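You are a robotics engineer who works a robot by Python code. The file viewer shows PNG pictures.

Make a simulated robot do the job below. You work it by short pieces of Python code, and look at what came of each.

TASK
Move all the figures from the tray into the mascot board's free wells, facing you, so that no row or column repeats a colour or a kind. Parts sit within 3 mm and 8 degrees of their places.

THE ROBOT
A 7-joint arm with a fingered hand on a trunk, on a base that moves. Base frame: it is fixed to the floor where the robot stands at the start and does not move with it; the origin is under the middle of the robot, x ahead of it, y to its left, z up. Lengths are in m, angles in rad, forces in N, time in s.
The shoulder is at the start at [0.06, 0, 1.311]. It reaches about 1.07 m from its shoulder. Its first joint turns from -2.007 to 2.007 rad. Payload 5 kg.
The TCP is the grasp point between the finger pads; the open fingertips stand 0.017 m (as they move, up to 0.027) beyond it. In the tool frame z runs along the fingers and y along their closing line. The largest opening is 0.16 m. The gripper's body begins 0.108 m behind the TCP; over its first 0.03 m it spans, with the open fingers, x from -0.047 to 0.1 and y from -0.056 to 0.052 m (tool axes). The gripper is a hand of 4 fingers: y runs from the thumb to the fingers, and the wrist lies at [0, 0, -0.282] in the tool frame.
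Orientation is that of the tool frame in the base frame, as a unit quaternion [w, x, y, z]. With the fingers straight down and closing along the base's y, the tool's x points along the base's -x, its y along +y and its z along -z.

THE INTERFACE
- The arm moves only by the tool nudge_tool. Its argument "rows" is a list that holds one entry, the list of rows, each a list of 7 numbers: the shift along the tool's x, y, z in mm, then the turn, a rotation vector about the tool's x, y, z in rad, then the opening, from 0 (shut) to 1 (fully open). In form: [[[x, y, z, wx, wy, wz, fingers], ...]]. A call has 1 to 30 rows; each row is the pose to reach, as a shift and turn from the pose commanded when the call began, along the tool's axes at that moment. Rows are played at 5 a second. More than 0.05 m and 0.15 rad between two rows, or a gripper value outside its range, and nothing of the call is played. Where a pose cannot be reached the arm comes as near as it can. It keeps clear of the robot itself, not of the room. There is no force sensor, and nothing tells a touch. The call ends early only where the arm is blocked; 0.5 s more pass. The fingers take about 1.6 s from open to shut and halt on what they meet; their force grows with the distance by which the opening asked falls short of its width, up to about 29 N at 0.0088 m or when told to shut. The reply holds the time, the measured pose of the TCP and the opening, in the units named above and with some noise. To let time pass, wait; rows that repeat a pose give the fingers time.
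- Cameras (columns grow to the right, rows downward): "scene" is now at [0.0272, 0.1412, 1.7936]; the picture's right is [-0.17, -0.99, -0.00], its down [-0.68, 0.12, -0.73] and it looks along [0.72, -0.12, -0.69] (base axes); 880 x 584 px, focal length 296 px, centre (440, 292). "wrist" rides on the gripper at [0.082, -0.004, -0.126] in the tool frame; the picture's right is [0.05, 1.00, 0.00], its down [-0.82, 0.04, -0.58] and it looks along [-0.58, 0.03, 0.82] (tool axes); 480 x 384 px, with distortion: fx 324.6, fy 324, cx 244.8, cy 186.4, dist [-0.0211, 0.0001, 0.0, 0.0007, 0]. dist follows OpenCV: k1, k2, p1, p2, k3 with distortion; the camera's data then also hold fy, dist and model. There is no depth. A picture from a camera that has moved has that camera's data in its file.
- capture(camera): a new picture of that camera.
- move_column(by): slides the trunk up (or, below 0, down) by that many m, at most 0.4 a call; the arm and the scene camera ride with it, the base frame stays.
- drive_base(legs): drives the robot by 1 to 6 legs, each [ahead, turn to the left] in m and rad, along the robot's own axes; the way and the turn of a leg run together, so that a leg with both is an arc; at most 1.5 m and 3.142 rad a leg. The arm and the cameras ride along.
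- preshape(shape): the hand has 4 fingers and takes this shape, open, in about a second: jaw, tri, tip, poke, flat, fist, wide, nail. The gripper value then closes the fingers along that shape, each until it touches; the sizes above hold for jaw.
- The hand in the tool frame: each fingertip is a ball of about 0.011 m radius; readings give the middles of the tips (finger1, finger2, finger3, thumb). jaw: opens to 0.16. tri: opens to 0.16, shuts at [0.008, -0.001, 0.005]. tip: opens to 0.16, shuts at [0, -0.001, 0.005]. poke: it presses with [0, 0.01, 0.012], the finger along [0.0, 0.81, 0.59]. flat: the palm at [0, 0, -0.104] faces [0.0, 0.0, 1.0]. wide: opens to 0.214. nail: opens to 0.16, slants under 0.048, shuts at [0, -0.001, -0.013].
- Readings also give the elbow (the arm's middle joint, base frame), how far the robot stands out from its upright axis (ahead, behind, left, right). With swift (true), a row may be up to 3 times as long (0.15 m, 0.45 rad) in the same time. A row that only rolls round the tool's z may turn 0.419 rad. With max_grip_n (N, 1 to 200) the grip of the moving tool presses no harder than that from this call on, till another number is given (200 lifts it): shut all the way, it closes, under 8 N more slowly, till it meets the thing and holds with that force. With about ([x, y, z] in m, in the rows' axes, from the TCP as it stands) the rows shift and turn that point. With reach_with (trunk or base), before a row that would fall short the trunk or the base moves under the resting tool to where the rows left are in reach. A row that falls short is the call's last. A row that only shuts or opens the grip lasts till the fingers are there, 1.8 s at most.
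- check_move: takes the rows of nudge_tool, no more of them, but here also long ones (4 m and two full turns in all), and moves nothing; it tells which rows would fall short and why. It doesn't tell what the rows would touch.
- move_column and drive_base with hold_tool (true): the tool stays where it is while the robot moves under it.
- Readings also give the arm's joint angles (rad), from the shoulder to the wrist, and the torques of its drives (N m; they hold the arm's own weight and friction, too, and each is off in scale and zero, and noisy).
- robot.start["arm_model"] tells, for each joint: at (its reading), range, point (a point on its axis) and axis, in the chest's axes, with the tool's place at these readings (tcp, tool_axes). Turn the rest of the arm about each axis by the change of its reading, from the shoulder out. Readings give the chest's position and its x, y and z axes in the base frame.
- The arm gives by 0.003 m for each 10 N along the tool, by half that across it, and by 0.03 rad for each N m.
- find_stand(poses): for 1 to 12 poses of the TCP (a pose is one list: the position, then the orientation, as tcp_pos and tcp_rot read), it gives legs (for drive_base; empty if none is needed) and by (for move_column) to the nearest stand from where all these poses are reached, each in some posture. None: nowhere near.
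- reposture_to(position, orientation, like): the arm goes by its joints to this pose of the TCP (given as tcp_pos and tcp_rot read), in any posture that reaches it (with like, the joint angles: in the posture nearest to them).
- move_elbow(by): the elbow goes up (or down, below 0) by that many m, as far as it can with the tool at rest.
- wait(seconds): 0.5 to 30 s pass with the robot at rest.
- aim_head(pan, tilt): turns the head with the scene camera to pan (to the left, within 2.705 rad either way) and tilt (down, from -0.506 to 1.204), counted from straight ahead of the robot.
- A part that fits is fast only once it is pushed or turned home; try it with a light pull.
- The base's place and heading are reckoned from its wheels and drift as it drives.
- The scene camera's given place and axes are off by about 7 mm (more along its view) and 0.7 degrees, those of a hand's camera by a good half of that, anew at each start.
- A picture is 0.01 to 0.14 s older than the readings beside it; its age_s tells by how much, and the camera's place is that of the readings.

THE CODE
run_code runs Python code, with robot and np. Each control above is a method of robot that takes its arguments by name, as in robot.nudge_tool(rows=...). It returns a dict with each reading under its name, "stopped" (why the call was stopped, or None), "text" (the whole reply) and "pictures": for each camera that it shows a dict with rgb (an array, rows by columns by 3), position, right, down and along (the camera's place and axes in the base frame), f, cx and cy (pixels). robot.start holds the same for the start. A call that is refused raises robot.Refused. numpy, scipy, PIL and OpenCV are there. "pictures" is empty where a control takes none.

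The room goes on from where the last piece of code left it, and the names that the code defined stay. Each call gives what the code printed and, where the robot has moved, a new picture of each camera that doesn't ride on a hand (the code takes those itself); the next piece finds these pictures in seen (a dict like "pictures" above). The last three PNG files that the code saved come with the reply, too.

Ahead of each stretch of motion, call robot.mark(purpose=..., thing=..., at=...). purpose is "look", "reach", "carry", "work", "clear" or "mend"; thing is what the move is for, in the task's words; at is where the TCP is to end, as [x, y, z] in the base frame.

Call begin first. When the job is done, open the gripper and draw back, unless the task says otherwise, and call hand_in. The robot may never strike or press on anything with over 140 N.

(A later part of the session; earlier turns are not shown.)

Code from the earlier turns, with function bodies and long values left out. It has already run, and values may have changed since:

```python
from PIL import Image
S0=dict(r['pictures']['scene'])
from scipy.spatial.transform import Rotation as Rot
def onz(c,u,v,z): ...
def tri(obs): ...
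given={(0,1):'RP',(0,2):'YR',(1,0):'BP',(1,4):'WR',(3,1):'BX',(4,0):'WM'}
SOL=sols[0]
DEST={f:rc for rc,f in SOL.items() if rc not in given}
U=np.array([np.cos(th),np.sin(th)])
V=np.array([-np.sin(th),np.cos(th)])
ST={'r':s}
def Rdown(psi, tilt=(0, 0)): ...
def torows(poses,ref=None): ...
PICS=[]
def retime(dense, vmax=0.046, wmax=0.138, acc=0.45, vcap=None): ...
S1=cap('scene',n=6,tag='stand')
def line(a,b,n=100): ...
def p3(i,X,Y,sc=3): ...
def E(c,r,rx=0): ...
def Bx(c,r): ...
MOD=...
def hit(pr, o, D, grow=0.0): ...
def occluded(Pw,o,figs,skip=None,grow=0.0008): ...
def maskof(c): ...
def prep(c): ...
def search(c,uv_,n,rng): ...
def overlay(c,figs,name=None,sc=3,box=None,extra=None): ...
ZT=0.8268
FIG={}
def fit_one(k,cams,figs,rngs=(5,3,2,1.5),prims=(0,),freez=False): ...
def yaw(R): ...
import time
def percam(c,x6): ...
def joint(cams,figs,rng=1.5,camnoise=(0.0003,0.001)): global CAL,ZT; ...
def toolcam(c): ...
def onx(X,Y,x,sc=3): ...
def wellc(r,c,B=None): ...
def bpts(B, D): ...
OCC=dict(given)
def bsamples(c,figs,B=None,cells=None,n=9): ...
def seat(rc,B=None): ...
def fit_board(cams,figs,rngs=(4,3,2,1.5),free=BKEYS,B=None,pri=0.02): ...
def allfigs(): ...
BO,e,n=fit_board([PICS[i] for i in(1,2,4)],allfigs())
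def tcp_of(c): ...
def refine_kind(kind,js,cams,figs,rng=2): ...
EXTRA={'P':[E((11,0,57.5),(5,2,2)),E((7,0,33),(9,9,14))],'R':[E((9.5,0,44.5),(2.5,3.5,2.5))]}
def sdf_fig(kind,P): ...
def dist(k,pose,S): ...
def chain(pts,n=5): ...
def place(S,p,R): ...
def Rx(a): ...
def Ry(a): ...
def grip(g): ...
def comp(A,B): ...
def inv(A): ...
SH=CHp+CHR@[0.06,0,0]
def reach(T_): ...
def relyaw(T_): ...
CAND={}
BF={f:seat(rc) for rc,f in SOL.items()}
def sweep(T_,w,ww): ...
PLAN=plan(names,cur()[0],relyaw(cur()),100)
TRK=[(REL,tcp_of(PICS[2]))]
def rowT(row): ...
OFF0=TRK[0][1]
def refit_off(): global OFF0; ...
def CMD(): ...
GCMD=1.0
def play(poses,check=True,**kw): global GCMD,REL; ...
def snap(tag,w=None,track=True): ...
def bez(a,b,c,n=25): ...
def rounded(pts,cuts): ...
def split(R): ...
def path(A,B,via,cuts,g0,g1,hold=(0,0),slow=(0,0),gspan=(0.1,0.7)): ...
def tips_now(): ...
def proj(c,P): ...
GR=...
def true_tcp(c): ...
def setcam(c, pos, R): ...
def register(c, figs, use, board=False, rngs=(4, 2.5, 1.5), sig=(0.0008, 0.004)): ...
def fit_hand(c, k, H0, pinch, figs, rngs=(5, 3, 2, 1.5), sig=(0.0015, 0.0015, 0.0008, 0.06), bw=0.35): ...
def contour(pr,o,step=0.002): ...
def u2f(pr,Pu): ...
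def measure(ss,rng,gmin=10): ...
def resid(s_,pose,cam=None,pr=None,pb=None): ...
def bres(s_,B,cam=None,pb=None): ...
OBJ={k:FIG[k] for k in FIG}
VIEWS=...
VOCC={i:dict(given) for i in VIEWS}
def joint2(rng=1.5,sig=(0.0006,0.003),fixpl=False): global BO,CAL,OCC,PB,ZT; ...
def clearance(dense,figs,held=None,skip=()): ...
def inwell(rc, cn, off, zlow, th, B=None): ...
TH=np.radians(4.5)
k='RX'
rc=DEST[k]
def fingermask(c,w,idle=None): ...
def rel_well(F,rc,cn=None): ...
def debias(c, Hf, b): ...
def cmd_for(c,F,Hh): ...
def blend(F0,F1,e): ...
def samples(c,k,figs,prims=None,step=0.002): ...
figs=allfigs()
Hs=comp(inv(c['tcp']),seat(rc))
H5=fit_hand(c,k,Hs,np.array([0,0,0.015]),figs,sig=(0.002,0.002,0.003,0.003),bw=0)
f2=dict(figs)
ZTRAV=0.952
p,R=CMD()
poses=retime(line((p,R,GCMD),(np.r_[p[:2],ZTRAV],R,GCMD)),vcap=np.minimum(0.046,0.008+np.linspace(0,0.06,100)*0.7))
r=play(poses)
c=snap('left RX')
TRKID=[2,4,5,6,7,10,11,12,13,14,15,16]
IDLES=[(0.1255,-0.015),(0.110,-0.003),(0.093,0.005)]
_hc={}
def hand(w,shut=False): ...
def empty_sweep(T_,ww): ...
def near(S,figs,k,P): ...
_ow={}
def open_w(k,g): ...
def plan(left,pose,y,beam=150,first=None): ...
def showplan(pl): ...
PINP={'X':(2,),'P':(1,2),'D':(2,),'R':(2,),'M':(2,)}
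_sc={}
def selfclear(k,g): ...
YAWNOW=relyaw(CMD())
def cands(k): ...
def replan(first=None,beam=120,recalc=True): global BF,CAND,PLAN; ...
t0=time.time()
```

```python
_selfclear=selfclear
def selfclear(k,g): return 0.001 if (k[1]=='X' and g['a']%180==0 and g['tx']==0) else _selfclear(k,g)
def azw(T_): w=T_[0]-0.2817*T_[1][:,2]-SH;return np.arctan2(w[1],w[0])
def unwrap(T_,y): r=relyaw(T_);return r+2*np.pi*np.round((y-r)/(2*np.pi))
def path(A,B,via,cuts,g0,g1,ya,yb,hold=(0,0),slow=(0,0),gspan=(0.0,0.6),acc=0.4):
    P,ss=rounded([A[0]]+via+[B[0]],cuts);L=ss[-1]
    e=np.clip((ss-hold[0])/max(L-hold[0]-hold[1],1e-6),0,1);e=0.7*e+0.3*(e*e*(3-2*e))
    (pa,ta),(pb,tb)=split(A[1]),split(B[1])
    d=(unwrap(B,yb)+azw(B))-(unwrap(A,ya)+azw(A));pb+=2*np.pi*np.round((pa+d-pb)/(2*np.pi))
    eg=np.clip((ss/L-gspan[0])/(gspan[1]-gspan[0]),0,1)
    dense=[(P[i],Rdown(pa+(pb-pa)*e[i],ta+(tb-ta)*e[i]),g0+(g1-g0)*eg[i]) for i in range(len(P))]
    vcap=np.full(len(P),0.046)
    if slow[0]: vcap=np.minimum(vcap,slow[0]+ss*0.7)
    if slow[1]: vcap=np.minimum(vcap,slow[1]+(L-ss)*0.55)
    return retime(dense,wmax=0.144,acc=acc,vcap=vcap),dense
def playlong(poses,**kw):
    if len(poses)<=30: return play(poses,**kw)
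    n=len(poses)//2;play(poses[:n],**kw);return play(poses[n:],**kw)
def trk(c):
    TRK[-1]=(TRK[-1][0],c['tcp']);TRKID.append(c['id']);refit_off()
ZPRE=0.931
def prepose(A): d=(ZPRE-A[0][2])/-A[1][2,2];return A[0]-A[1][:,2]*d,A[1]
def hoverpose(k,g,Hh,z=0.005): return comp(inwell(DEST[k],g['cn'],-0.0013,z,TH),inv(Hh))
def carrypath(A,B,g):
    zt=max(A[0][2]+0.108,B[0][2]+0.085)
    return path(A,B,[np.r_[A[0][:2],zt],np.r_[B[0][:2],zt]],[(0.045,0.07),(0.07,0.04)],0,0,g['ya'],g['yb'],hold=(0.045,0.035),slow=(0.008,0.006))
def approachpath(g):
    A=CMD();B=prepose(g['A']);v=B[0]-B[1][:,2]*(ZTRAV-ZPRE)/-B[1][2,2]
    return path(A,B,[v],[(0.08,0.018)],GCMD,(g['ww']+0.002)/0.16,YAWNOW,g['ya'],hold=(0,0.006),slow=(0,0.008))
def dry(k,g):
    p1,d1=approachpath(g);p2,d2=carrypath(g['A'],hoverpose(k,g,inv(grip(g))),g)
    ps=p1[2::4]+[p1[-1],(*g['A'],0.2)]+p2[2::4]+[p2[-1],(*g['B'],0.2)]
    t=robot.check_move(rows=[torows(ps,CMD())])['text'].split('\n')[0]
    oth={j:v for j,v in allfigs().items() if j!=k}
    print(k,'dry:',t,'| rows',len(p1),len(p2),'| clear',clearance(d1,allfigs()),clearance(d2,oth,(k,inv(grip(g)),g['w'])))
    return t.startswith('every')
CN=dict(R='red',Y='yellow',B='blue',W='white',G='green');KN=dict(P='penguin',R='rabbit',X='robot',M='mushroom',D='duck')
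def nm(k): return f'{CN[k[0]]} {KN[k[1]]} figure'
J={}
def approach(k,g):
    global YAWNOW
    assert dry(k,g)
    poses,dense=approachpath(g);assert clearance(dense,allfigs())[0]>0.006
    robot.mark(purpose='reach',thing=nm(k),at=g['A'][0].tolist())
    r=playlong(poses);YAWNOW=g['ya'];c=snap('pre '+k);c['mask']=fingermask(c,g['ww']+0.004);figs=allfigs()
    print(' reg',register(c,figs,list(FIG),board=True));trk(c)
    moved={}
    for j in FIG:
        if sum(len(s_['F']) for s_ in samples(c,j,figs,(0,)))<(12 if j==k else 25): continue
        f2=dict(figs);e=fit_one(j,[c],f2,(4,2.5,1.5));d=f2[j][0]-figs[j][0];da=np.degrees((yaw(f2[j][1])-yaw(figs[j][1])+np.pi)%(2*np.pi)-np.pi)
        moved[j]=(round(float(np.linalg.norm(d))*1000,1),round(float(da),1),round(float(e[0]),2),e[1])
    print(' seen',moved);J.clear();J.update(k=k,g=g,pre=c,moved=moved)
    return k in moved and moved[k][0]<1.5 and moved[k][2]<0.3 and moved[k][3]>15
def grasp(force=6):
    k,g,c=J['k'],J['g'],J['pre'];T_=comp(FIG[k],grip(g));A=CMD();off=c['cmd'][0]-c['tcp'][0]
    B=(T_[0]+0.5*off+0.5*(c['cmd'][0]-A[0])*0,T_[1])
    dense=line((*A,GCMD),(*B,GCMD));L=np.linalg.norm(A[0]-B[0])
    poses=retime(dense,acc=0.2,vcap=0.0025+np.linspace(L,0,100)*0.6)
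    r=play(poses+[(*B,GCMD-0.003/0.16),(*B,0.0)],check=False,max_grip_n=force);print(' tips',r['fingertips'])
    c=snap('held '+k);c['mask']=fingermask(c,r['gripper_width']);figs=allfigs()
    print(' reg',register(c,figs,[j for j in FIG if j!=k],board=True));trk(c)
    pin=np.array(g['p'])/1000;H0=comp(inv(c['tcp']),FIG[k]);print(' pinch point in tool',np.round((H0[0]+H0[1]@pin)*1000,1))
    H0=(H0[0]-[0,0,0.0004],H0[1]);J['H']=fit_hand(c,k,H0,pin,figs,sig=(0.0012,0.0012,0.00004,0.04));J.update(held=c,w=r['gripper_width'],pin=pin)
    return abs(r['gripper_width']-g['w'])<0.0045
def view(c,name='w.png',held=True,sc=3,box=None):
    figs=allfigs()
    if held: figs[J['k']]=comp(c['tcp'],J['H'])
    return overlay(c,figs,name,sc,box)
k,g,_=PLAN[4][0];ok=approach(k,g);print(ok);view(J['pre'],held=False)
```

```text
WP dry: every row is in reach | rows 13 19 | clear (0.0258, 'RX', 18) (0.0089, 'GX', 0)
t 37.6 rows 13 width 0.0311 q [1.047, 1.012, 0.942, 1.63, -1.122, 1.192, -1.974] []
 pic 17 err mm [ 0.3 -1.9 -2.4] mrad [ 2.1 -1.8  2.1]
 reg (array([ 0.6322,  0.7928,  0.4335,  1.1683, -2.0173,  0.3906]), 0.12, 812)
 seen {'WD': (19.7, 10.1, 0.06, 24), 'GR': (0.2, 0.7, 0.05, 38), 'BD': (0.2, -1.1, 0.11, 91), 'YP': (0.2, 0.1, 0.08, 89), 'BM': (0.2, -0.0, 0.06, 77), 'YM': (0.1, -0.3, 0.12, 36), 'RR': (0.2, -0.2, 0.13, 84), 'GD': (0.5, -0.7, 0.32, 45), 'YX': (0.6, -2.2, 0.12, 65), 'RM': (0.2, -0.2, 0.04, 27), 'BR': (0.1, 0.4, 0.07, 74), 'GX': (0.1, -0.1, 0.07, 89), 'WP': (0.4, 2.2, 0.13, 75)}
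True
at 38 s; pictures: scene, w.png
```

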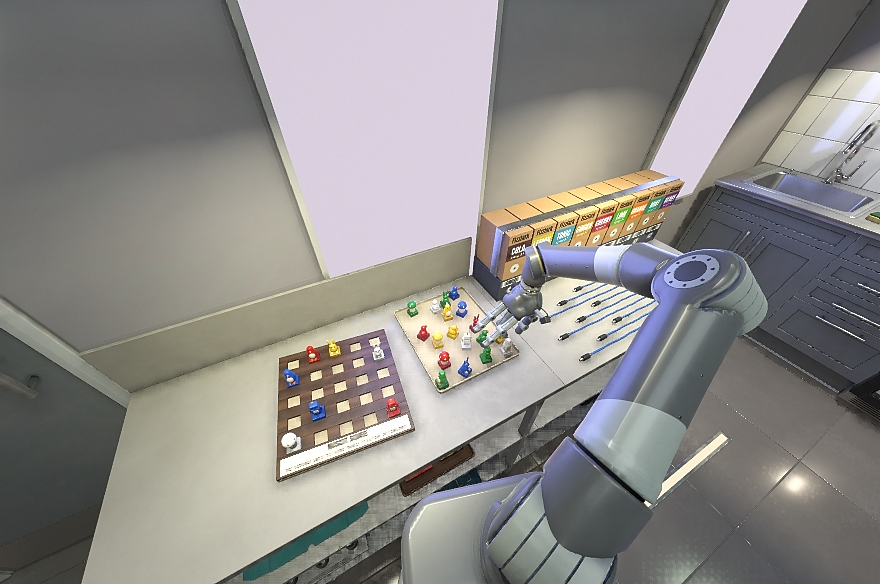

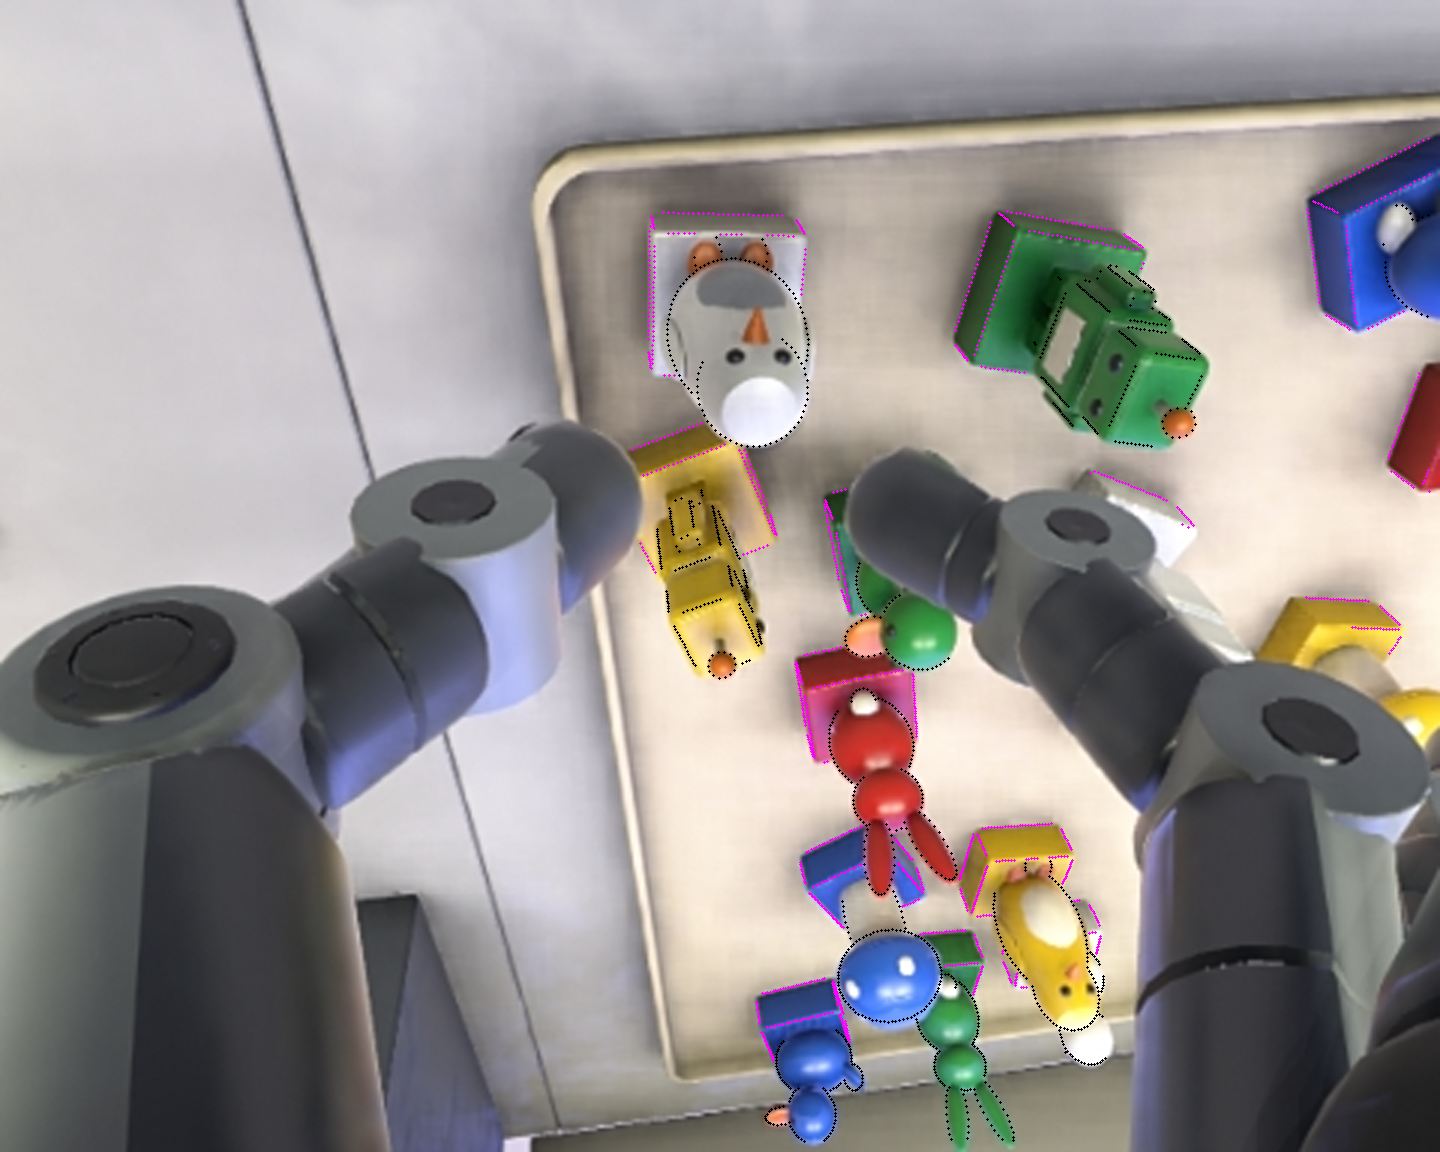

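```python
print(ST['r']['elbow'],ST['r']['chest position'])
print(grasp(6));view(J['held'],sc=4,box=(100,50,480,300))
```

```text
[0.2357, -0.4674, 1.395] [0.1265, -0.1062, 1.2114]
t 40.5 rows 7 width 0.0193 q [1.025, 1.075, 0.908, 1.644, -1.162, 1.117, -1.906] []
 tips [[0.0301, 0.1131, -0.005], [0.0005, 0.0193, 0.0055], [-0.0301, 0.1134, -0.0052], [-0.0002, -0.0233, 0.0034]]
 pic 18 err mm [ 1.7  0.7 -0.5] mrad [ 0.9 -3.4  0.9]
 reg (array([-0.7777,  0.1458, -0.3352, -0.3382,  0.022 ,  1.3036]), 0.1, 458)
 pinch point in tool [ 0.1 -1.5  5. ]
 hand fit: shift [-0.36  0.43 -0.  ] turn deg [-1.4 -0.  -0.5] med 0.13 n 153
True
at 40 s; pictures: scene, w.png
```

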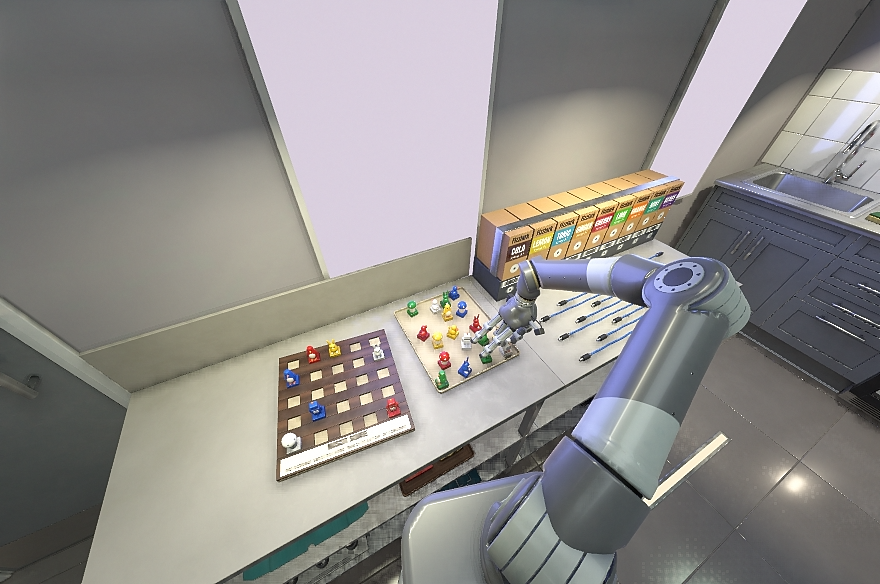

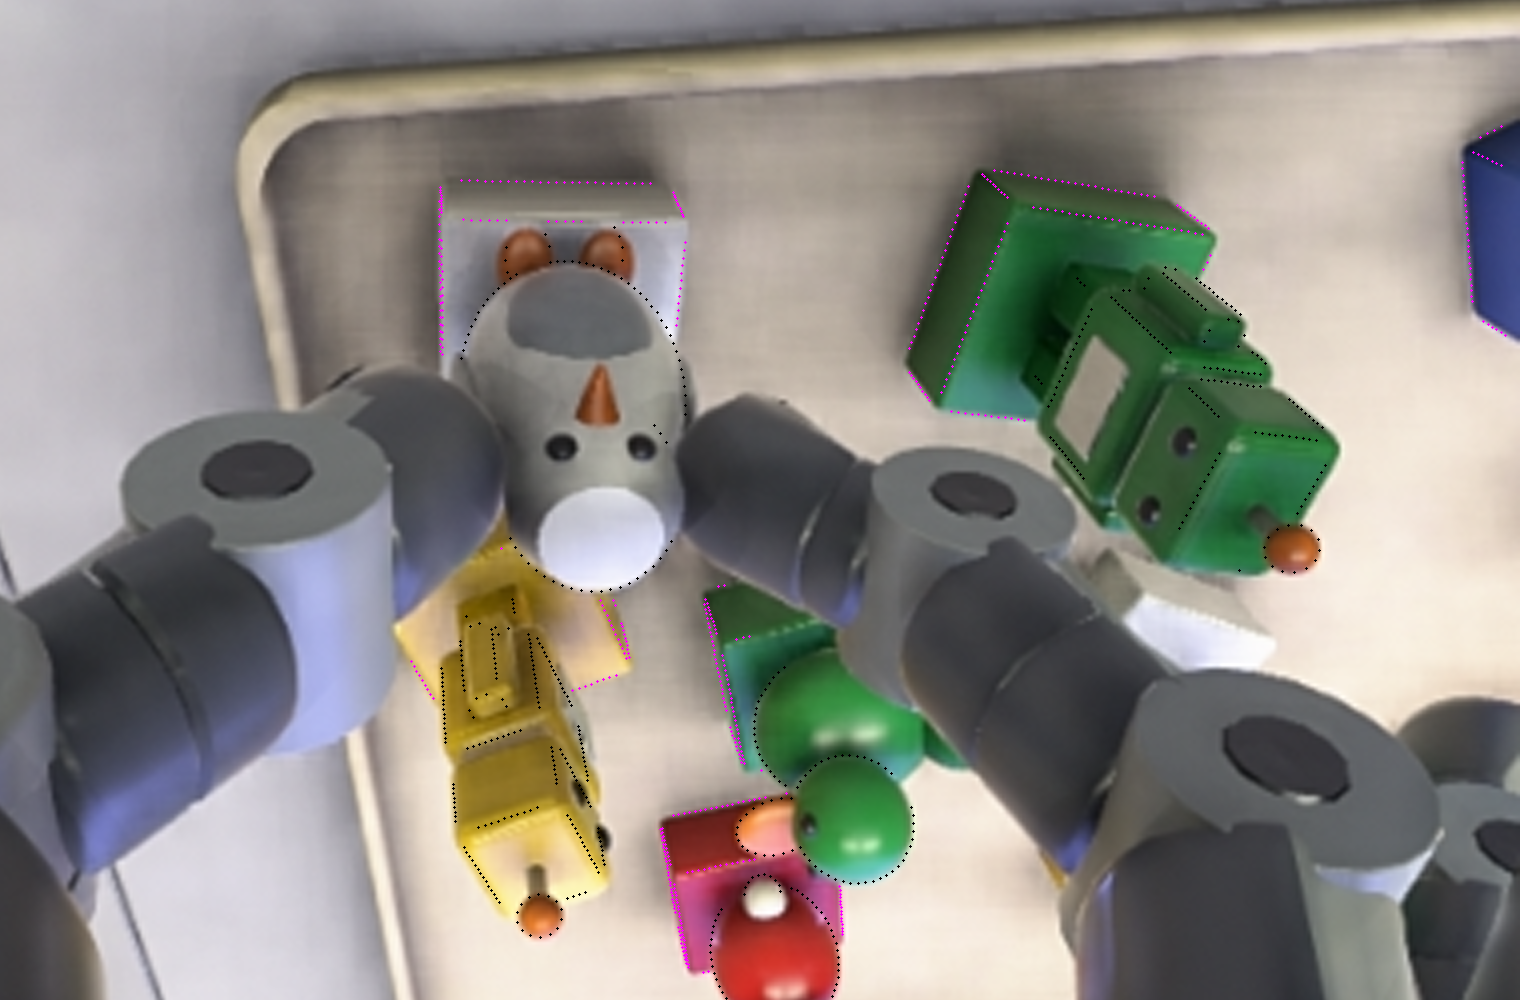

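```python
def carry():
    global YAWNOW
    k,g=J['k'],J['g'];rc=DEST[k];A=CMD();B=hoverpose(k,g,J['H']);poses,dense=carrypath(A,B,g)
    oth={j:v for j,v in allfigs().items() if j!=k};cl=clearance(dense,oth,(k,J['H'],J['w']));print(' clear',cl);assert cl[0]>0.003
    robot.mark(purpose='carry',thing=nm(k),at=comp(seat(rc),inv(J['H']))[0].tolist())
    r=playlong(poses);YAWNOW=g['yb'];J['from']=FIG.pop(k);print(' tips',r['fingertips']);J['w2']=r['gripper_width']
    return look('hover')
def look(tag):
    k=J['k'];c=snap(tag+' '+k);c['mask']=fingermask(c,ST['r']['gripper_width']);figs={**allfigs(),k:comp(c['tcp'],J['H'])}
    rg=register(c,figs,[],board=True,rngs=(5,3,2,1.5));print(' reg',rg);trk(c);H0=J['H']
    if tag=='hover':
        dz=np.mean([np.array(c['st']['fingertips'])[i,2]-np.array(J['held']['st']['fingertips'])[i,2] for i in(1,3)])
        H0=(H0[0]+[0,0,np.clip(dz*0.6,-0.0008,0.0008)],H0[1])
    H1=fit_hand(c,k,H0,J['pin'],allfigs(),rngs=(6,4,2.5,1.5),sig=(0.0008,0.0008,0.00004 if tag=='hover' else 0.0001,0.05))
    T_=rel_well(comp(c['tcp'],H1),DEST[k]);J[tag]=c;J['T']=T_;J['dH']=np.degrees(Rot.from_matrix(H1[1]@H0[1].T).magnitude())
    if tag=='hover': J['H']=H1
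    else: J['Hlast']=H1
    return rg[2]>30 and abs(ST['r']['gripper_width']-J['w'])<0.003 and J['dH']<4
print(carry());view(J['hover'],sc=4,box=(100,50,480,300))
```

```text
clear (0.0094, 'GX', 0)
t 44.7 rows 19 width 0.0186 q [0.103, 0.897, 0.908, 1.944, -1.192, 0.737, -0.557] []
 tips [[0.0298, 0.0954, 0.0048], [0.0005, 0.0193, 0.0055], [-0.0303, 0.0952, 0.0036], [0.0, -0.0227, 0.0039]]
 pic 19 err mm [ 1.6  0.1 -0.4] mrad [-0.2  0.6 -0. ]
 reg (array([-0.5503, -0.0524,  0.3912,  0.5411, -0.0546, -1.8046]), 0.08, 235)
 hand fit: shift [-0.16  0.07  0.  ] turn deg [-1.3  0.3  0.5] med 0.06 n 120
 in well frame: centre mm [-2.11 -2.85 14.48] rot deg [-5.8   4.16 -0.52] corner heights over rim [ 4.6  8.  10.5  7. ]
True
at 45 s; pictures: scene, w.png
```

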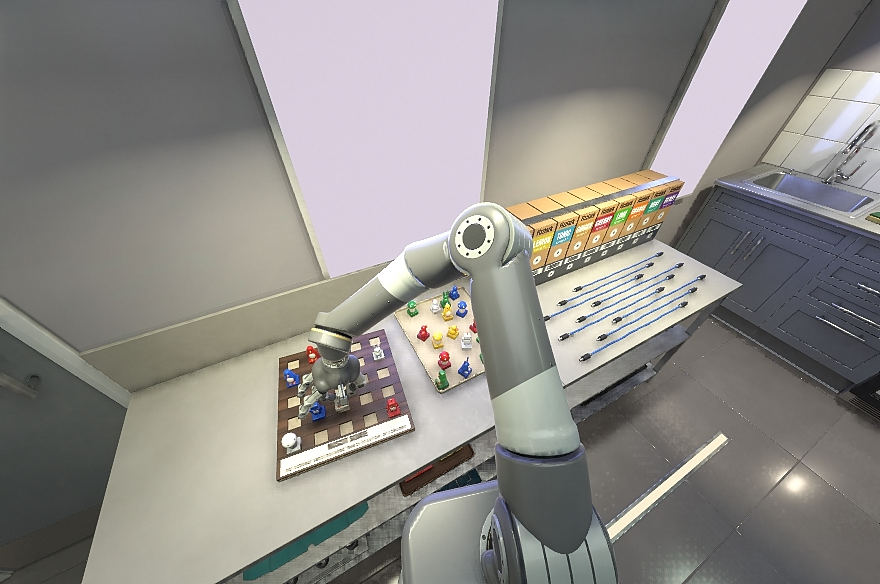

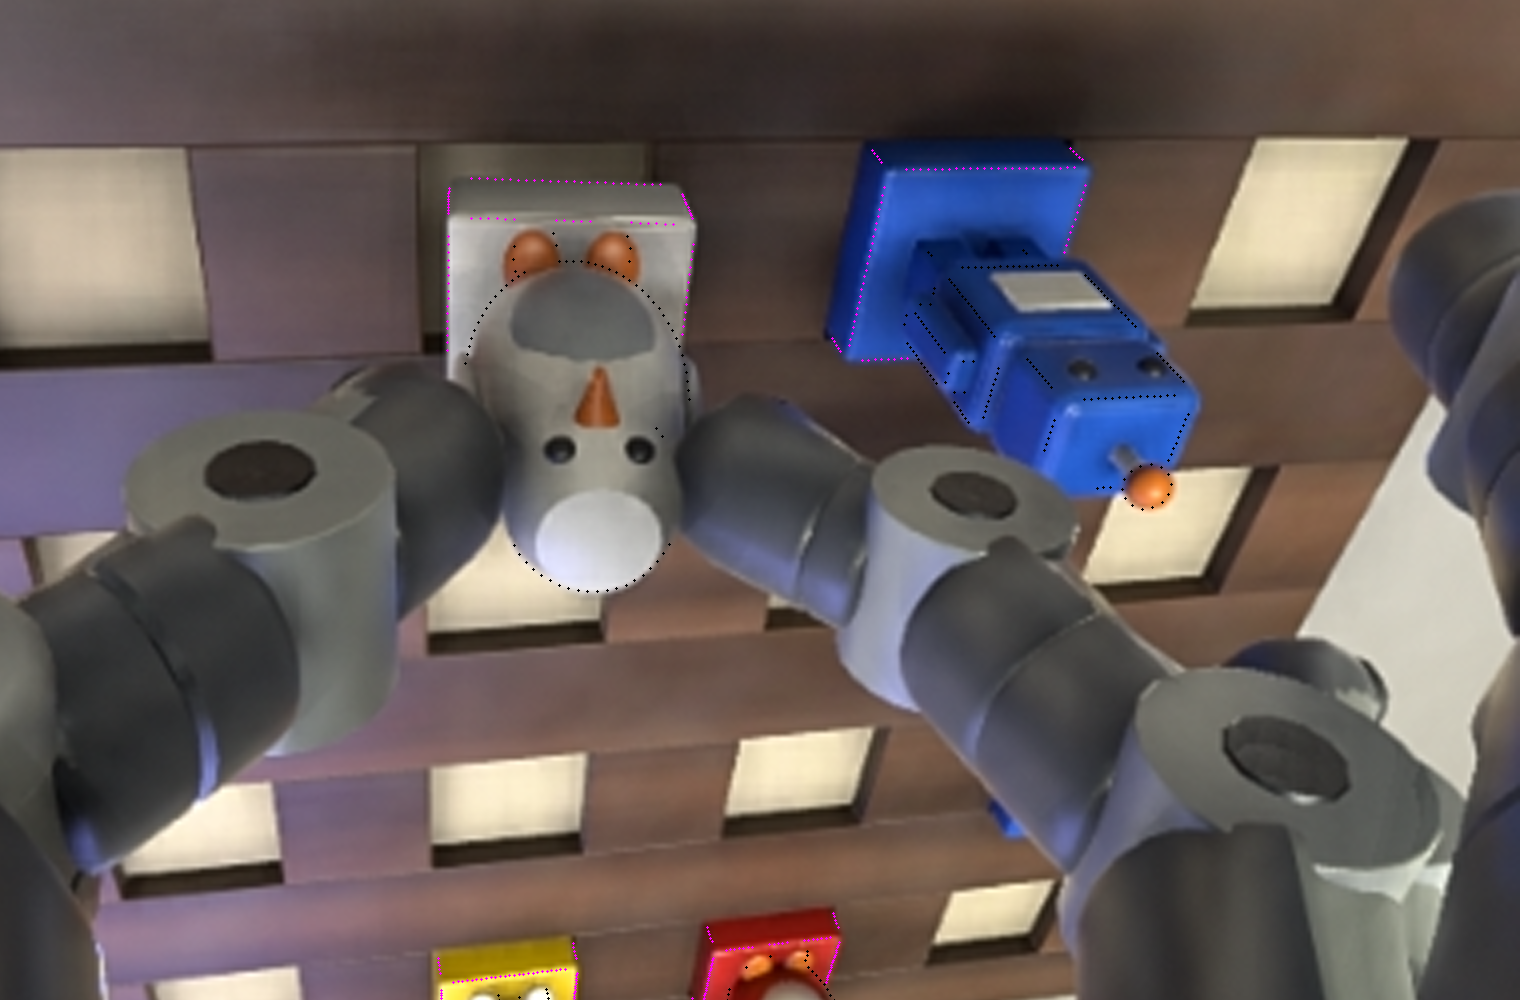

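```python
PINCH=np.array([0,-0.0007,0.005])
def insert():
    k,g,c=J['k'],J['g'],J['hover'];rc=DEST[k];cn=g['cn']
    seq=[(-0.0012,0.0022,1),(-0.0011,-0.0006,1),(-0.0008,-0.0019,1),(0.0003,-0.0023,1),(0.0011,-0.0027,0.92),(0.0011,-0.0035,0.65),(0.0008,-0.0047,0.33),(0.0004,-0.006,0.1),(0.0001,-0.0069,0)]
    poses=[(*cmd_for(c,inwell(rc,cn,o,z,TH*t),J['H']),0.0) for o,z,t in seq]
    cl=clearance(poses,allfigs(),(k,J['H'],J['w']));print(' clear',cl);assert cl[0]>0.002
    play(poses,check=False);ok=look('down');T_=J['T']
    return ok and abs(T_[0][2])<0.002 and np.abs(T_[0][:2]).max()<0.0016 and T_[1][2,2]>np.cos(np.radians(4))
def release():
    k,g=J['k'],J['g'];rc=DEST[k];p,R=CMD();gw=g['ww']/0.16;top=p-R[:,2]*(ZTRAV-p[2])/-R[2,2];L=np.linalg.norm(top-p)
    robot.mark(purpose='clear',thing=nm(k),at=top.tolist())
    r=play([(p,R,gw)]+retime(line((p,R,gw),(top,R,gw)),vcap=np.minimum(0.046,0.006+np.linspace(0,L,100)*0.6)))
    OCC[rc]=k;c=snap('left '+k);c['mask']=fingermask(c,g['ww']+0.002);figs=allfigs();print(' reg',register(c,figs,[],board=True));trk(c);J['left']=c
    VIEWS[c['id']]=[];VOCC[c['id']]=dict(OCC)
    Hs=comp(inv(c['tcp']),seat(rc));Hf=fit_hand(c,k,Hs,np.array([0,0,0.015]),figs,sig=(0.002,0.002,0.00004,0.08),bw=0.7);T_=rel_well(comp(c['tcp'],Hf),rc)
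    return np.abs(T_[0][:2]).max()<0.0018 and T_[1][2,2]>np.cos(np.radians(3.5))
def sheet(items,name='w.png'):
    ims=[view(J[t],None,held=t in('held','hover','down'),sc=4,box=(150,45,340,225)) for t in items if t in J]
    M=Image.new('RGB',(760*min(2,len(ims)),720*((len(ims)+1)//2)))
    for i,im in enumerate(ims): M.paste(im,((i%2)*760,(i//2)*720))
    M.save(name)
ok=insert();print(ok)
if ok: print(release())
sheet(['down','left'])
```

```text
clear (0.0095, 'BX', 5)
t 47.0 rows 9 width 0.0187 q [0.005, 0.946, 0.866, 1.829, -1.169, 0.911, -0.663] []
 pic 20 err mm [-0.4 -1.6  1.1] mrad [-3.  -0.7 -0.4]
 reg (array([ 0.3902,  0.8051, -0.4933,  1.1791, -0.1224, -0.1326]), 0.09, 224)
 hand fit: shift [0.07 0.03 0.01] turn deg [-0.6 -0.1  0.1] med 0.11 n 103
 in well frame: centre mm [0.9  0.58 0.68] rot deg [-0.54  0.18  0.01] corner heights over rim [-6.5 -6.1 -6.  -6.4]
True
t 49.1 rows 5 width 0.0305 q [0.07, 0.859, 0.955, 1.841, -1.112, 1.005, -0.747] []
 pic 21 err mm [1.1 0.1 0.6] mrad [-1.  -1.4  1. ]
 reg (array([-0.8544, -0.1247, -0.1969, -0.5595, -0.7357, -1.9524]), 0.08, 296)
 hand fit: shift [ 0.44 -0.66 -0.  ] turn deg [-0.1 -0.1 -0.3] med 0.11 n 144
 in well frame: centre mm [ 0.41  0.63 -0.05] rot deg [-0.08  0.13  0.33] corner heights over rim [-7.  -7.  -6.9 -7. ]
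True
at 49 s; pictures: scene, w.png
```

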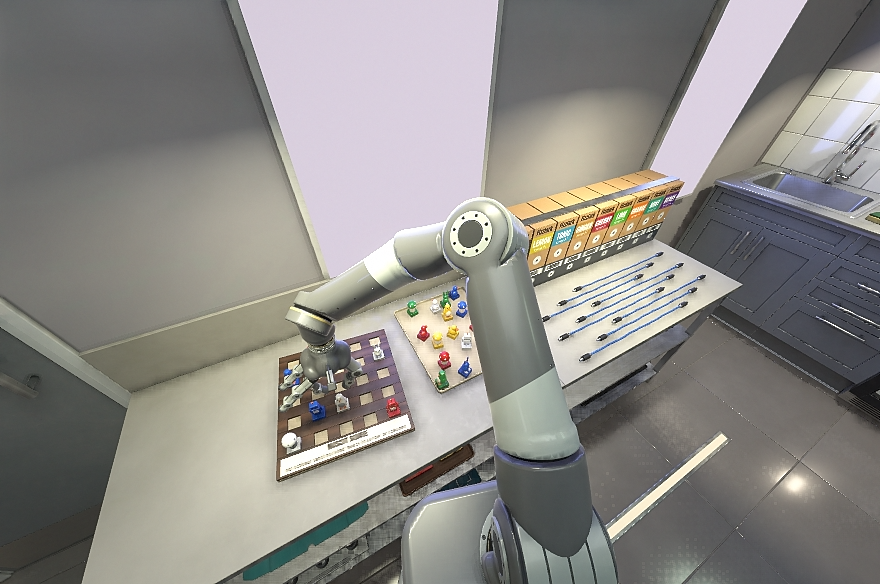

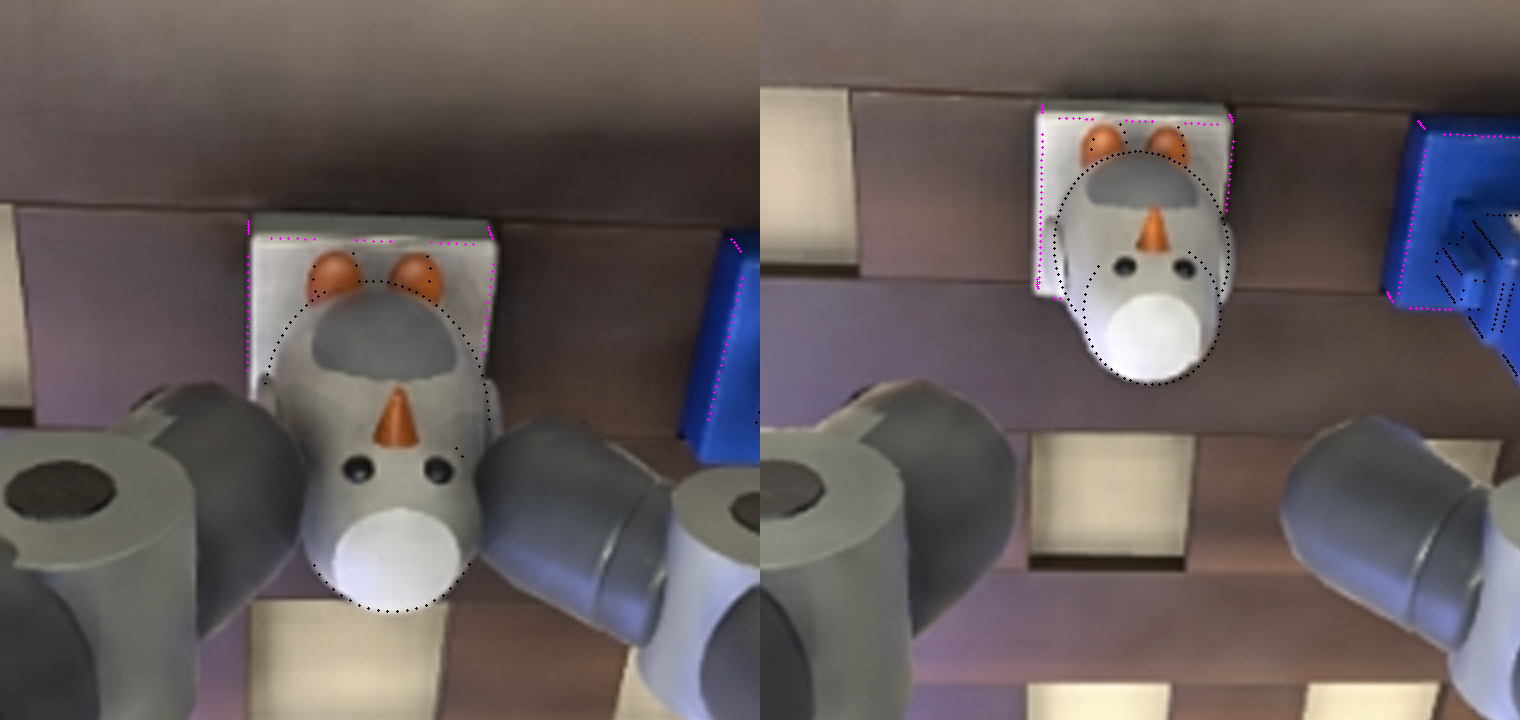

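```python
VIEWS[17]=[j for j in FIG]+['WP'];VOCC[17]={**given,(4,4):'RX'}
for it in range(2): dev,sd=joint2(fixpl=True)
for j in FIG: FIG[j]=OBJ[j]
def UV(P): return np.array([P[:2]@U,P[:2]@V,P[2]])
zt=0.8225
print('wall foot',[UV(onz(*p3(i,X,Y),zt)) for i,X,Y in((7,450,1043),(7,1435,462),(16,390,1105),(16,1130,1057),(10,610,1140),(17,540,1137),(17,1130,1060))])
print('rack side foot',[UV(onz(*p3(i,X,Y),zt)) for i,X,Y in((6,815,986),(6,1178,997),(17,418,897))])
print('scene',[UV(onz(S1,X/5+260,Y/5+270,zt)) for X,Y in((1186,157),(1062,30),(335,262),(5,388))])
print('splash top',UV(tri([(S0,594,252),(S1,471,238)])[0]),'rack top',UV(tri([(S0,612,232.5),(S1,481,214)])[0]),UV(tri([(S0,628,254),(S1,505,233)])[0]))
print('window corner',UV(tri([(S0,465,251),(S1,330,277)])[0]))
a=Image.fromarray(S0['rgb']).crop((560,210,690,330)).resize((780,720),Image.BICUBIC);b=Image.fromarray(S1['rgb']).crop((440,195,570,315)).resize((780,720),Image.BICUBIC)
M=Image.new('RGB',(1560,720));M.paste(a,(0,0));M.paste(b,(780,0));M.save('s.png')
```

```text
cal [-1.5582  0.2025  2.7607  6.1358  2.2721 -6.3037] plinth [33.5782 33.5782 15.5383] bevel 0.72 pb 0.137 ZT 0.8241 med 0.091 {'x': 0.78305, 'y': -0.02572, 'yaw': -0.27566, 'pitch': 0.06794, 'w': 0.03502, 'z': 0.83973, 'd': 0.00692}
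cal [-1.5513  0.1708  2.7919  6.1281  2.2835 -6.2865] plinth [33.5789 33.5789 15.5378] bevel 0.72 pb 0.137 ZT 0.8241 med 0.091 {'x': 0.78306, 'y': -0.02569, 'yaw': -0.27567, 'pitch': 0.06794, 'w': 0.03502, 'z': 0.83967, 'd': 0.00692}
wall foot [array([ 1.0712, -0.5462,  0.8225]), array([ 1.0691, -0.1334,  0.8225]), array([ 1.0648, -0.2289,  0.8225]), array([1.0686, 0.1657, 0.8225]), array([ 1.0676, -0.5537,  0.8225]), array([ 1.0661, -0.5501,  0.8225]), array([ 1.0742, -0.2508,  0.8225])]
rack side foot [array([ 0.8714, -0.5656,  0.8225]), array([ 1.0587, -0.5646,  0.8225]), array([ 0.8713, -0.5653,  0.8225])]
scene [array([ 0.8707, -0.5611,  0.8225]), array([ 1.056 , -0.5547,  0.8225]), array([1.0746, 0.0908, 0.8225]), array([1.0615, 0.3253, 0.8225])]
splash top [ 1.1194 -0.5823  0.9823] rack top [ 1.3653 -0.7972  0.927 ] [ 1.0227 -0.6759  1.0368]
window corner [0.9737 0.028  1.1027]
at 49 s; pictures: s.png
```

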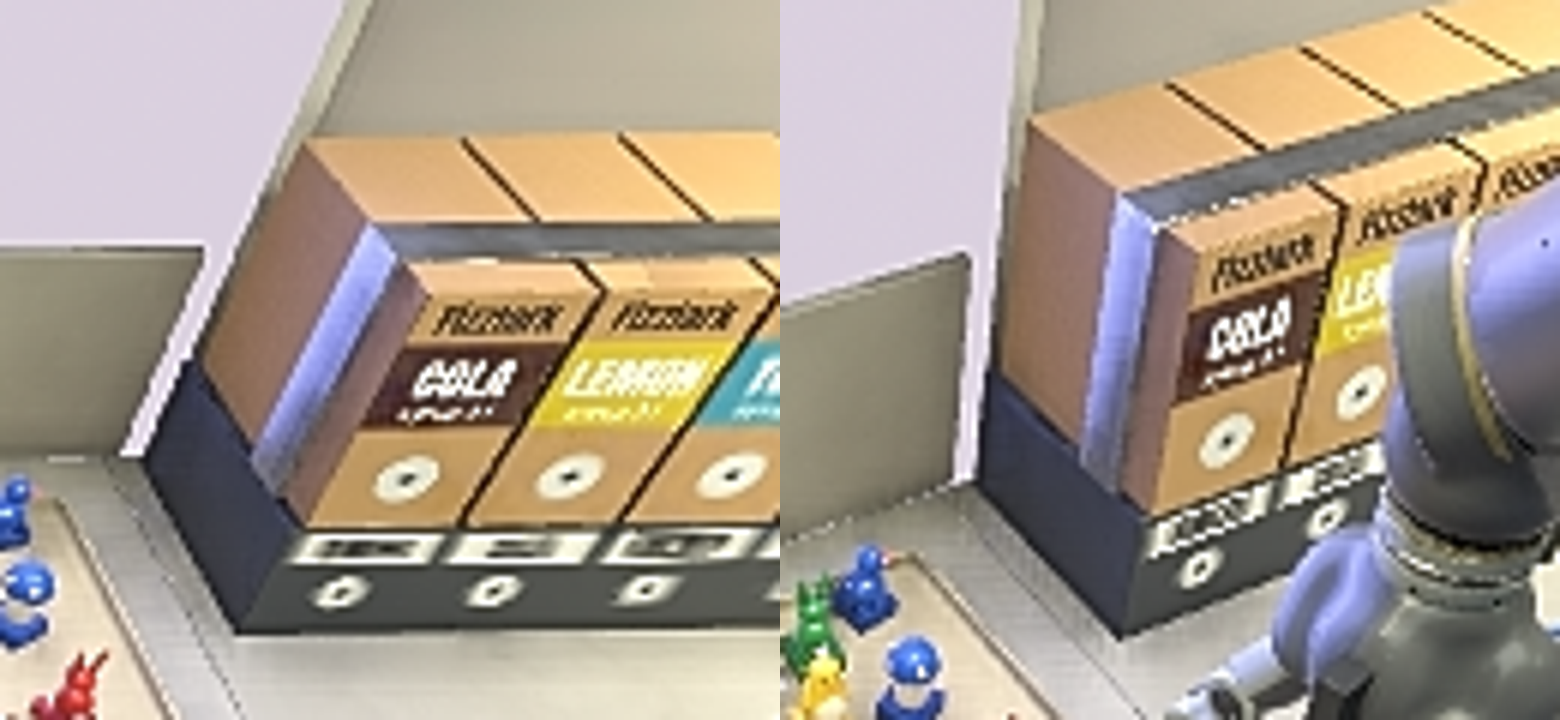

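```python
BODYS=np.array([(0,0,-0.125,0.06),(0.085,0,-0.135,0.035),(0.06,0,-0.15,0.04),(0,0,-0.19,0.055),(0,0,-0.28,0.06)])
def room(S):
    u=S[:,:2]@U;v=S[:,:2]@V
    return float(min((1.062-u-S[:,3]).min(),(np.linalg.norm(np.maximum(np.c_[0.865-u,v+0.558,S[:,2]-1.2],0),axis=1)-S[:,3]).min(),(S[:,2]-S[:,3]-0.8425).min()))
def roomT(T_,w,shut=True): return room(place(np.vstack([hand(w,shut),BODYS]),*T_))
_cands=cands
def cands(k):
    return [g for g in _cands(k) if min(roomT(T_,g['ww']) for T_ in(g['A'],g['B'],comp(inwell(DEST[k],g['cn'],0,0,TH),grip(g))))>0.012]
_clearance=clearance
def clearance(dense,figs,held=None,skip=()):
    b=_clearance(dense,figs,held,skip);d=min(roomT((p,R),held[2] if held else g*0.16,bool(held)) for p,R,g in dense[::3])
    return b if b[0]<=d else (round(d,4),'room',-1)
GR['D']=[(a,(3.7,0,45),19.2,0 if a%180==0 else 0.6) for a in(0,180,22,-22,158,202)]
replan(beam=300)
```

```text
Traceback (most recent call last):
  File "code43", line 15, in <module>
    replan(beam=300)
    ~~~~~~^^^^^^^^^^
  File "code37", line 39, in replan
    PLAN=plan(list(FIG),CMD()[0],YAWNOW,beam,first);showplan(PLAN)
  File "code36", line 75, in plan
    for k,cl in ev(mask)[0].items():
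                ~~^^^^^^
  File "code36", line 68, in ev
    ca,cb,fx,A,ya,c0=D[k];clb=np.minimum(fx,cb[:,~rem].min(1,initial=0.012));o[k]=np.minimum(clb,ca[:,rem].min(1));h[k]=float((c0+pen(clb)).min())
                                                                                                                              ~~~~~~~~~~~~~~~~~^^
ValueError: zero-size array to reduction operation minimum which has no identity
at 49 s; pictures: none, as the robot has not moved
```

```python
print({k:len(v) for k,v in CAND.items()})
k='BD';rows=[]
for a in(0,10,22,30,-22,180,158,202):
    for tx in(-15,-10,-5,0,7,12):
        for ty in(-28,-22,-15,0,15,22,28):
            g=dict(a=a,p=(3.7,0,45),w=0.0192,tx=tx,ty=ty);G=grip(g);A=comp(FIG[k],G);B=comp(BF[k],G)
            ra=max(reach((A[0]+[0,0,dz],A[1])) for dz in(0,0.11));rm=roomT(A,0.028)
            if ra<0.772 and rm>0.004: print(a,tx,ty,'reach %.3f room %.3f self %.1f yaw %.2f %.2f'%(ra,rm,selfclear(k,g)*1000,relyaw(A),relyaw(B)))
```

```text
{'GM': 8, 'RD': 120, 'WD': 48, 'GR': 36, 'BD': 0, 'YP': 444, 'BM': 88, 'YM': 104, 'YD': 120, 'RR': 198, 'WX': 74, 'GD': 22, 'YX': 199, 'RM': 132, 'GP': 632, 'BR': 280, 'GX': 127}
22 7 28 reach 0.760 room 0.012 self 1.4 yaw -0.67 3.10
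30 7 22 reach 0.767 room 0.012 self 1.0 yaw -0.51 3.20
30 7 28 reach 0.745 room 0.012 self 0.9 yaw -0.51 3.21
30 12 28 reach 0.758 room 0.009 self -0.6 yaw -0.49 3.29
at 49 s; pictures: none, as the robot has not moved
```

```python
def room(S):
    u=S[:,:2]@U;v=S[:,:2]@V;fl=np.where(v>-0.15,BO['z'],ZT+0.008)
    return float(min((1.062-u-S[:,3]).min(),(np.linalg.norm(np.maximum(np.c_[0.865-u,v+0.558,S[:,2]-1.2],0),axis=1)-S[:,3]).min(),(S[:,2]-S[:,3]-fl).min()))
def options(k):
    if k=='BD': return [(a,(3.7,0,45),19.2,0,tx,ty) for a in(10,16,22,27) for tx in(-6,-3,0,4,7) for ty in(18,22,25,28)]
    return [(a,p_,w,c0,tx,ty) for a,p_,w,c0 in GR[k[1]] for tx in (0,4,7,12,-5) if not(tx>7 and k[1]=='X') for ty in (0,8,-8,15,-15,22,-22)]
def cands(k):
    out=[];rc=DEST[k]
    for a,p_,w,c0,tx,ty in options(k):
        g=dict(a=a,p=p_,w=w/1000,tx=tx,ty=ty);G=grip(g);A=comp(FIG[k],G);B=comp(BF[k],G)
        if max(reach((X[0]+[0,0,dz],X[1])) for X in(A,B) for dz in(0,0.11))>0.764: continue
        if selfclear(k,g)<0.0007: continue
        lim=lambda T_:4.7 if reach(T_)<0.63 else 4.15
        ys=[(ya,yb) for ya in(relyaw(A),relyaw(A)+2*np.pi) for yb in(relyaw(B),relyaw(B)+2*np.pi) if -1.15<ya<lim(A) and -1.15<yb<lim(B)]
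        if not ys: continue
        ya,yb=ys[0];ww=open_w(k,g);ra=min(roomT(A,ww),roomT(B,ww))
        if ra<0.008: continue
        Sa=np.vstack([empty_sweep(A,ww+0.002)]+[place(hand(g['w'],True),A[0]+[0,0,d],A[1]) for d in(0,0.01,0.02,0.033)])
        ca=near(Sa,FIG,k,A[0]);Sb0=np.vstack([empty_sweep(B,ww),place(hand(g['w'],True),*B)]);cb0=near(Sb0,BF,k,B[0])
        for cn in((1,1),(1,-1),(-1,1),(-1,-1)):
            Ts=[comp(inwell(rc,cn,0,z,TH),G) for z in(-0.003,0.007,0.017,0.03)]
            if max(reach((Ts[0][0]+[0,0,dz],Ts[0][1])) for dz in(0,0.11))>0.764: continue
            rm=min(ra,roomT(Ts[0],g['w']))
            if rm<0.008: continue
            cb=near(np.vstack([place(hand(g['w'],True),*X) for X in Ts]),BF,k,B[0])
            for j,d in cb0.items(): cb[j]=min(d,cb.get(j,1))
            ex=sum(max(0,y-3.9)+max(0,-0.7-y) for y in(ya,yb))*1.5+max(0,0.018-rm)*200
            out.append(dict(g,A=A,B=B,ya=ya,yb=yb,ww=ww,cn=cn,ca=ca,cb=cb,rm=rm,c0=c0+ex+abs(tx)*(0.12 if k[1]=='X' else 0.07)+abs(ty)*0.04+(0.1 if Ts[0][1][2,1]<B[1][2,1] else 0)))
    return out
def showplan(pl):
    print(round(pl[0],2))
    for k,g,cl in pl[4]: print(k,DEST[k],'a',g['a'],'tx',g['tx'],'ty',g['ty'],'cn',g['cn'],'ww %.0f'%(g['ww']*1000),'yaw %.2f %.2f'%(g['ya'],g['yb']),'reach %.3f %.3f'%(reach(g['A']),reach(g['B'])),'clear %.1f room %.0f'%(cl*1000,g['rm']*1000))
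replan(beam=400)
for g in CAND['BD']:
    if g['cn']==(1,1): print(g['a'],g['tx'],g['ty'],round(g['rm']*1000),{j:round(d*1000) for j,d in g['ca'].items()},{j:round(d*1000) for j,d in g['cb'].items()})
```

```text
55.16
BM (0, 4) a 0 tx 0 ty 0 cn (1, 1) ww 44 yaw 0.92 2.95 reach 0.744 0.700 clear 11.6 room 18
GM (3, 3) a 270 tx 4 ty -8 cn (1, 1) ww 45 yaw 3.44 1.08 reach 0.758 0.524 clear 12.0 room 21
YP (4, 3) a 180 tx 7 ty 0 cn (1, -1) ww 31 yaw 0.20 -0.51 reach 0.721 0.477 clear 9.6 room 32
BD (4, 2) a 27 tx 7 ty 25 cn (1, 1) ww 29 yaw -0.57 3.16 reach 0.761 0.613 clear 6.2 room 22
YD (3, 4) a 202 tx 0 ty 0 cn (1, -1) ww 28 yaw 1.27 0.12 reach 0.640 0.499 clear 9.4 room 25
YM (1, 1) a 45 tx 0 ty 0 cn (1, 1) ww 44 yaw 0.85 3.43 reach 0.610 0.705 clear 12.0 room 26
RD (1, 3) a 180 tx 12 ty 22 cn (1, -1) ww 28 yaw 2.47 -0.38 reach 0.694 0.572 clear 7.9 room 20
GR (4, 1) a -40 tx 0 ty 8 cn (1, 1) ww 28 yaw -0.45 1.83 reach 0.763 0.544 clear 11.4 room 22
WD (2, 1) a 0 tx 0 ty 8 cn (1, 1) ww 28 yaw 0.35 2.62 reach 0.741 0.678 clear 12.0 room 18
RM (2, 2) a 0 tx 7 ty 0 cn (1, 1) ww 45 yaw 1.87 2.74 reach 0.492 0.600 clear 9.1 room 22
GP (2, 4) a 0 tx 0 ty 0 cn (1, 1) ww 30 yaw 1.73 2.91 reach 0.458 0.567 clear 12.0 room 35
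BR (2, 3) a -40 tx 4 ty 0 cn (1, 1) ww 29 yaw 3.29 2.11 reach 0.487 0.569 clear 9.1 room 24
RR (3, 0) a 40 tx 0 ty 0 cn (1, 1) ww 29 yaw 1.30 3.14 reach 0.667 0.629 clear 12.0 room 26
WX (0, 3) a -90 tx 0 ty 0 cn (1, 1) ww 24 yaw 4.66 1.29 reach 0.585 0.716 clear 12.0 room 17
YX (2, 0) a 0 tx 0 ty 0 cn (1, 1) ww 31 yaw 2.49 2.51 reach 0.620 0.683 clear 12.0 room 39
GX (1, 2) a -90 tx 0 ty 0 cn (1, 1) ww 24 yaw 3.44 1.16 reach 0.531 0.675 clear 10.3 room 37
GD (0, 0) a 180 tx 7 ty 15 cn (1, -1) ww 28 yaw 2.43 -0.59 reach 0.639 0.751 clear 7.8 room 22
10 -3 22 9 {'BM': -8} {'WM': -12, 'GR': -10, 'YP': 7}
10 0 28 11 {'BM': -9} {'WM': -12, 'GR': -6, 'YP': 6}
16 -3 22 9 {'BM': 0} {'WM': -12, 'GR': -9, 'YP': 10}
16 0 25 12 {'BM': 0} {'WM': -12, 'GR': -8, 'YP': 9}
16 0 28 11 {'BM': -2} {'WM': -12, 'GR': -9, 'YP': 10}
16 4 28 17 {'BM': 1} {'WM': -12, 'GR': -5, 'YP': 8}
22 -3 22 9 {'BM': 8} {'WM': -12, 'GR': -7}
22 0 22 14 {'BM': 10} {'WM': -10, 'GR': -8, 'YP': 12}
22 0 25 12 {'BM': 8} {'WM': -11, 'GR': -8}
22 0 28 11 {'BM': 6} {'WM': -12, 'GR': -8}
22 4 25 19 {'BM': 10} {'WM': -6, 'GR': -7, 'YP': 11}
22 4 28 17 {'BM': 9} {'WM': -8, 'GR': -8, 'YP': 12}
22 7 28 22 {'BM': 11} {'WM': -3, 'GR': -6, 'YP': 11}
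27 -3 18 11 {} {'WM': 0, 'GR': -5}
27 -3 22 9 {} {'WM': -2, 'GR': -5}
27 0 22 14 {} {'WM': 0, 'GR': -5}
27 0 25 12 {} {'WM': -1, 'GR': -5}
27 0 28 11 {} {'WM': -3, 'GR': -7}
27 4 22 20 {} {'GR': -6, 'WM': 4}
27 4 25 19 {} {'GR': -5, 'WM': 3}
27 4 28 17 {} {'GR': -5, 'WM': 1}
27 7 25 22 {} {'GR': -6, 'WM': 6}
27 7 28 22 {} {'GR': -5, 'WM': 5}
at 49 s; pictures: none, as the robot has not moved
```

```python
k,g,_=PLAN[4][0];ok=approach(k,g);print(ok)
if ok: print(grasp(6))
view(J['pre'],'w0.png',held=False,sc=2)
if 'held' in J: view(J['held'],sc=5,box=(130,50,380,260))
```

```text
BM dry: every row is in reach | rows 21 23 | clear (0.0179, 'room', -1) (0.0131, 'YP', 0)
t 53.6 rows 21 width 0.0436 q [0.281, 1.173, 0.396, 0.845, -0.794, 1.405, 0.41] []
 pic 22 err mm [-1.  -0.8 -0.7] mrad [ 2.1  3.4 -3.9]
 reg (array([ 0.4801, -0.3165,  1.0466,  0.5396, -0.2194,  0.9427]), 0.1, 394)
 seen {'BD': (0.1, 0.1, 0.07, 34), 'YP': (0.1, 1.1, 0.07, 58), 'BM': (0.1, 0.2, 0.08, 57), 'YM': (0.1, -0.0, 0.04, 61), 'YD': (0.0, 0.5, 0.07, 75), 'RR': (0.2, 0.5, 0.07, 42), 'YX': (0.2, -0.7, 0.07, 95)}
True
t 56.5 rows 8 width 0.031 q [0.272, 1.25, 0.384, 0.838, -0.777, 1.316, 0.447] []
 tips [[0.0309, 0.1096, -0.0025], [0.0, 0.0257, 0.0067], [-0.0298, 0.113, -0.0055], [-0.0005, -0.0288, 0.0038]]
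 pic 23 err mm [ 0.8 -0.6 -0.2] mrad [ 1.5  5.7 -0.9]
 reg (array([-1.2418,  0.5123,  0.4885,  0.4379, -1.183 , -0.3161]), 0.1, 296)
 pinch point in tool [-0.  -0.2  5.1]
 hand fit: shift [ 0.27 -0.07 -0.  ] turn deg [-0.5 -0.3 -0. ] med 0.11 n 160
True
at 56 s; pictures: scene, w0.png, w.png
```

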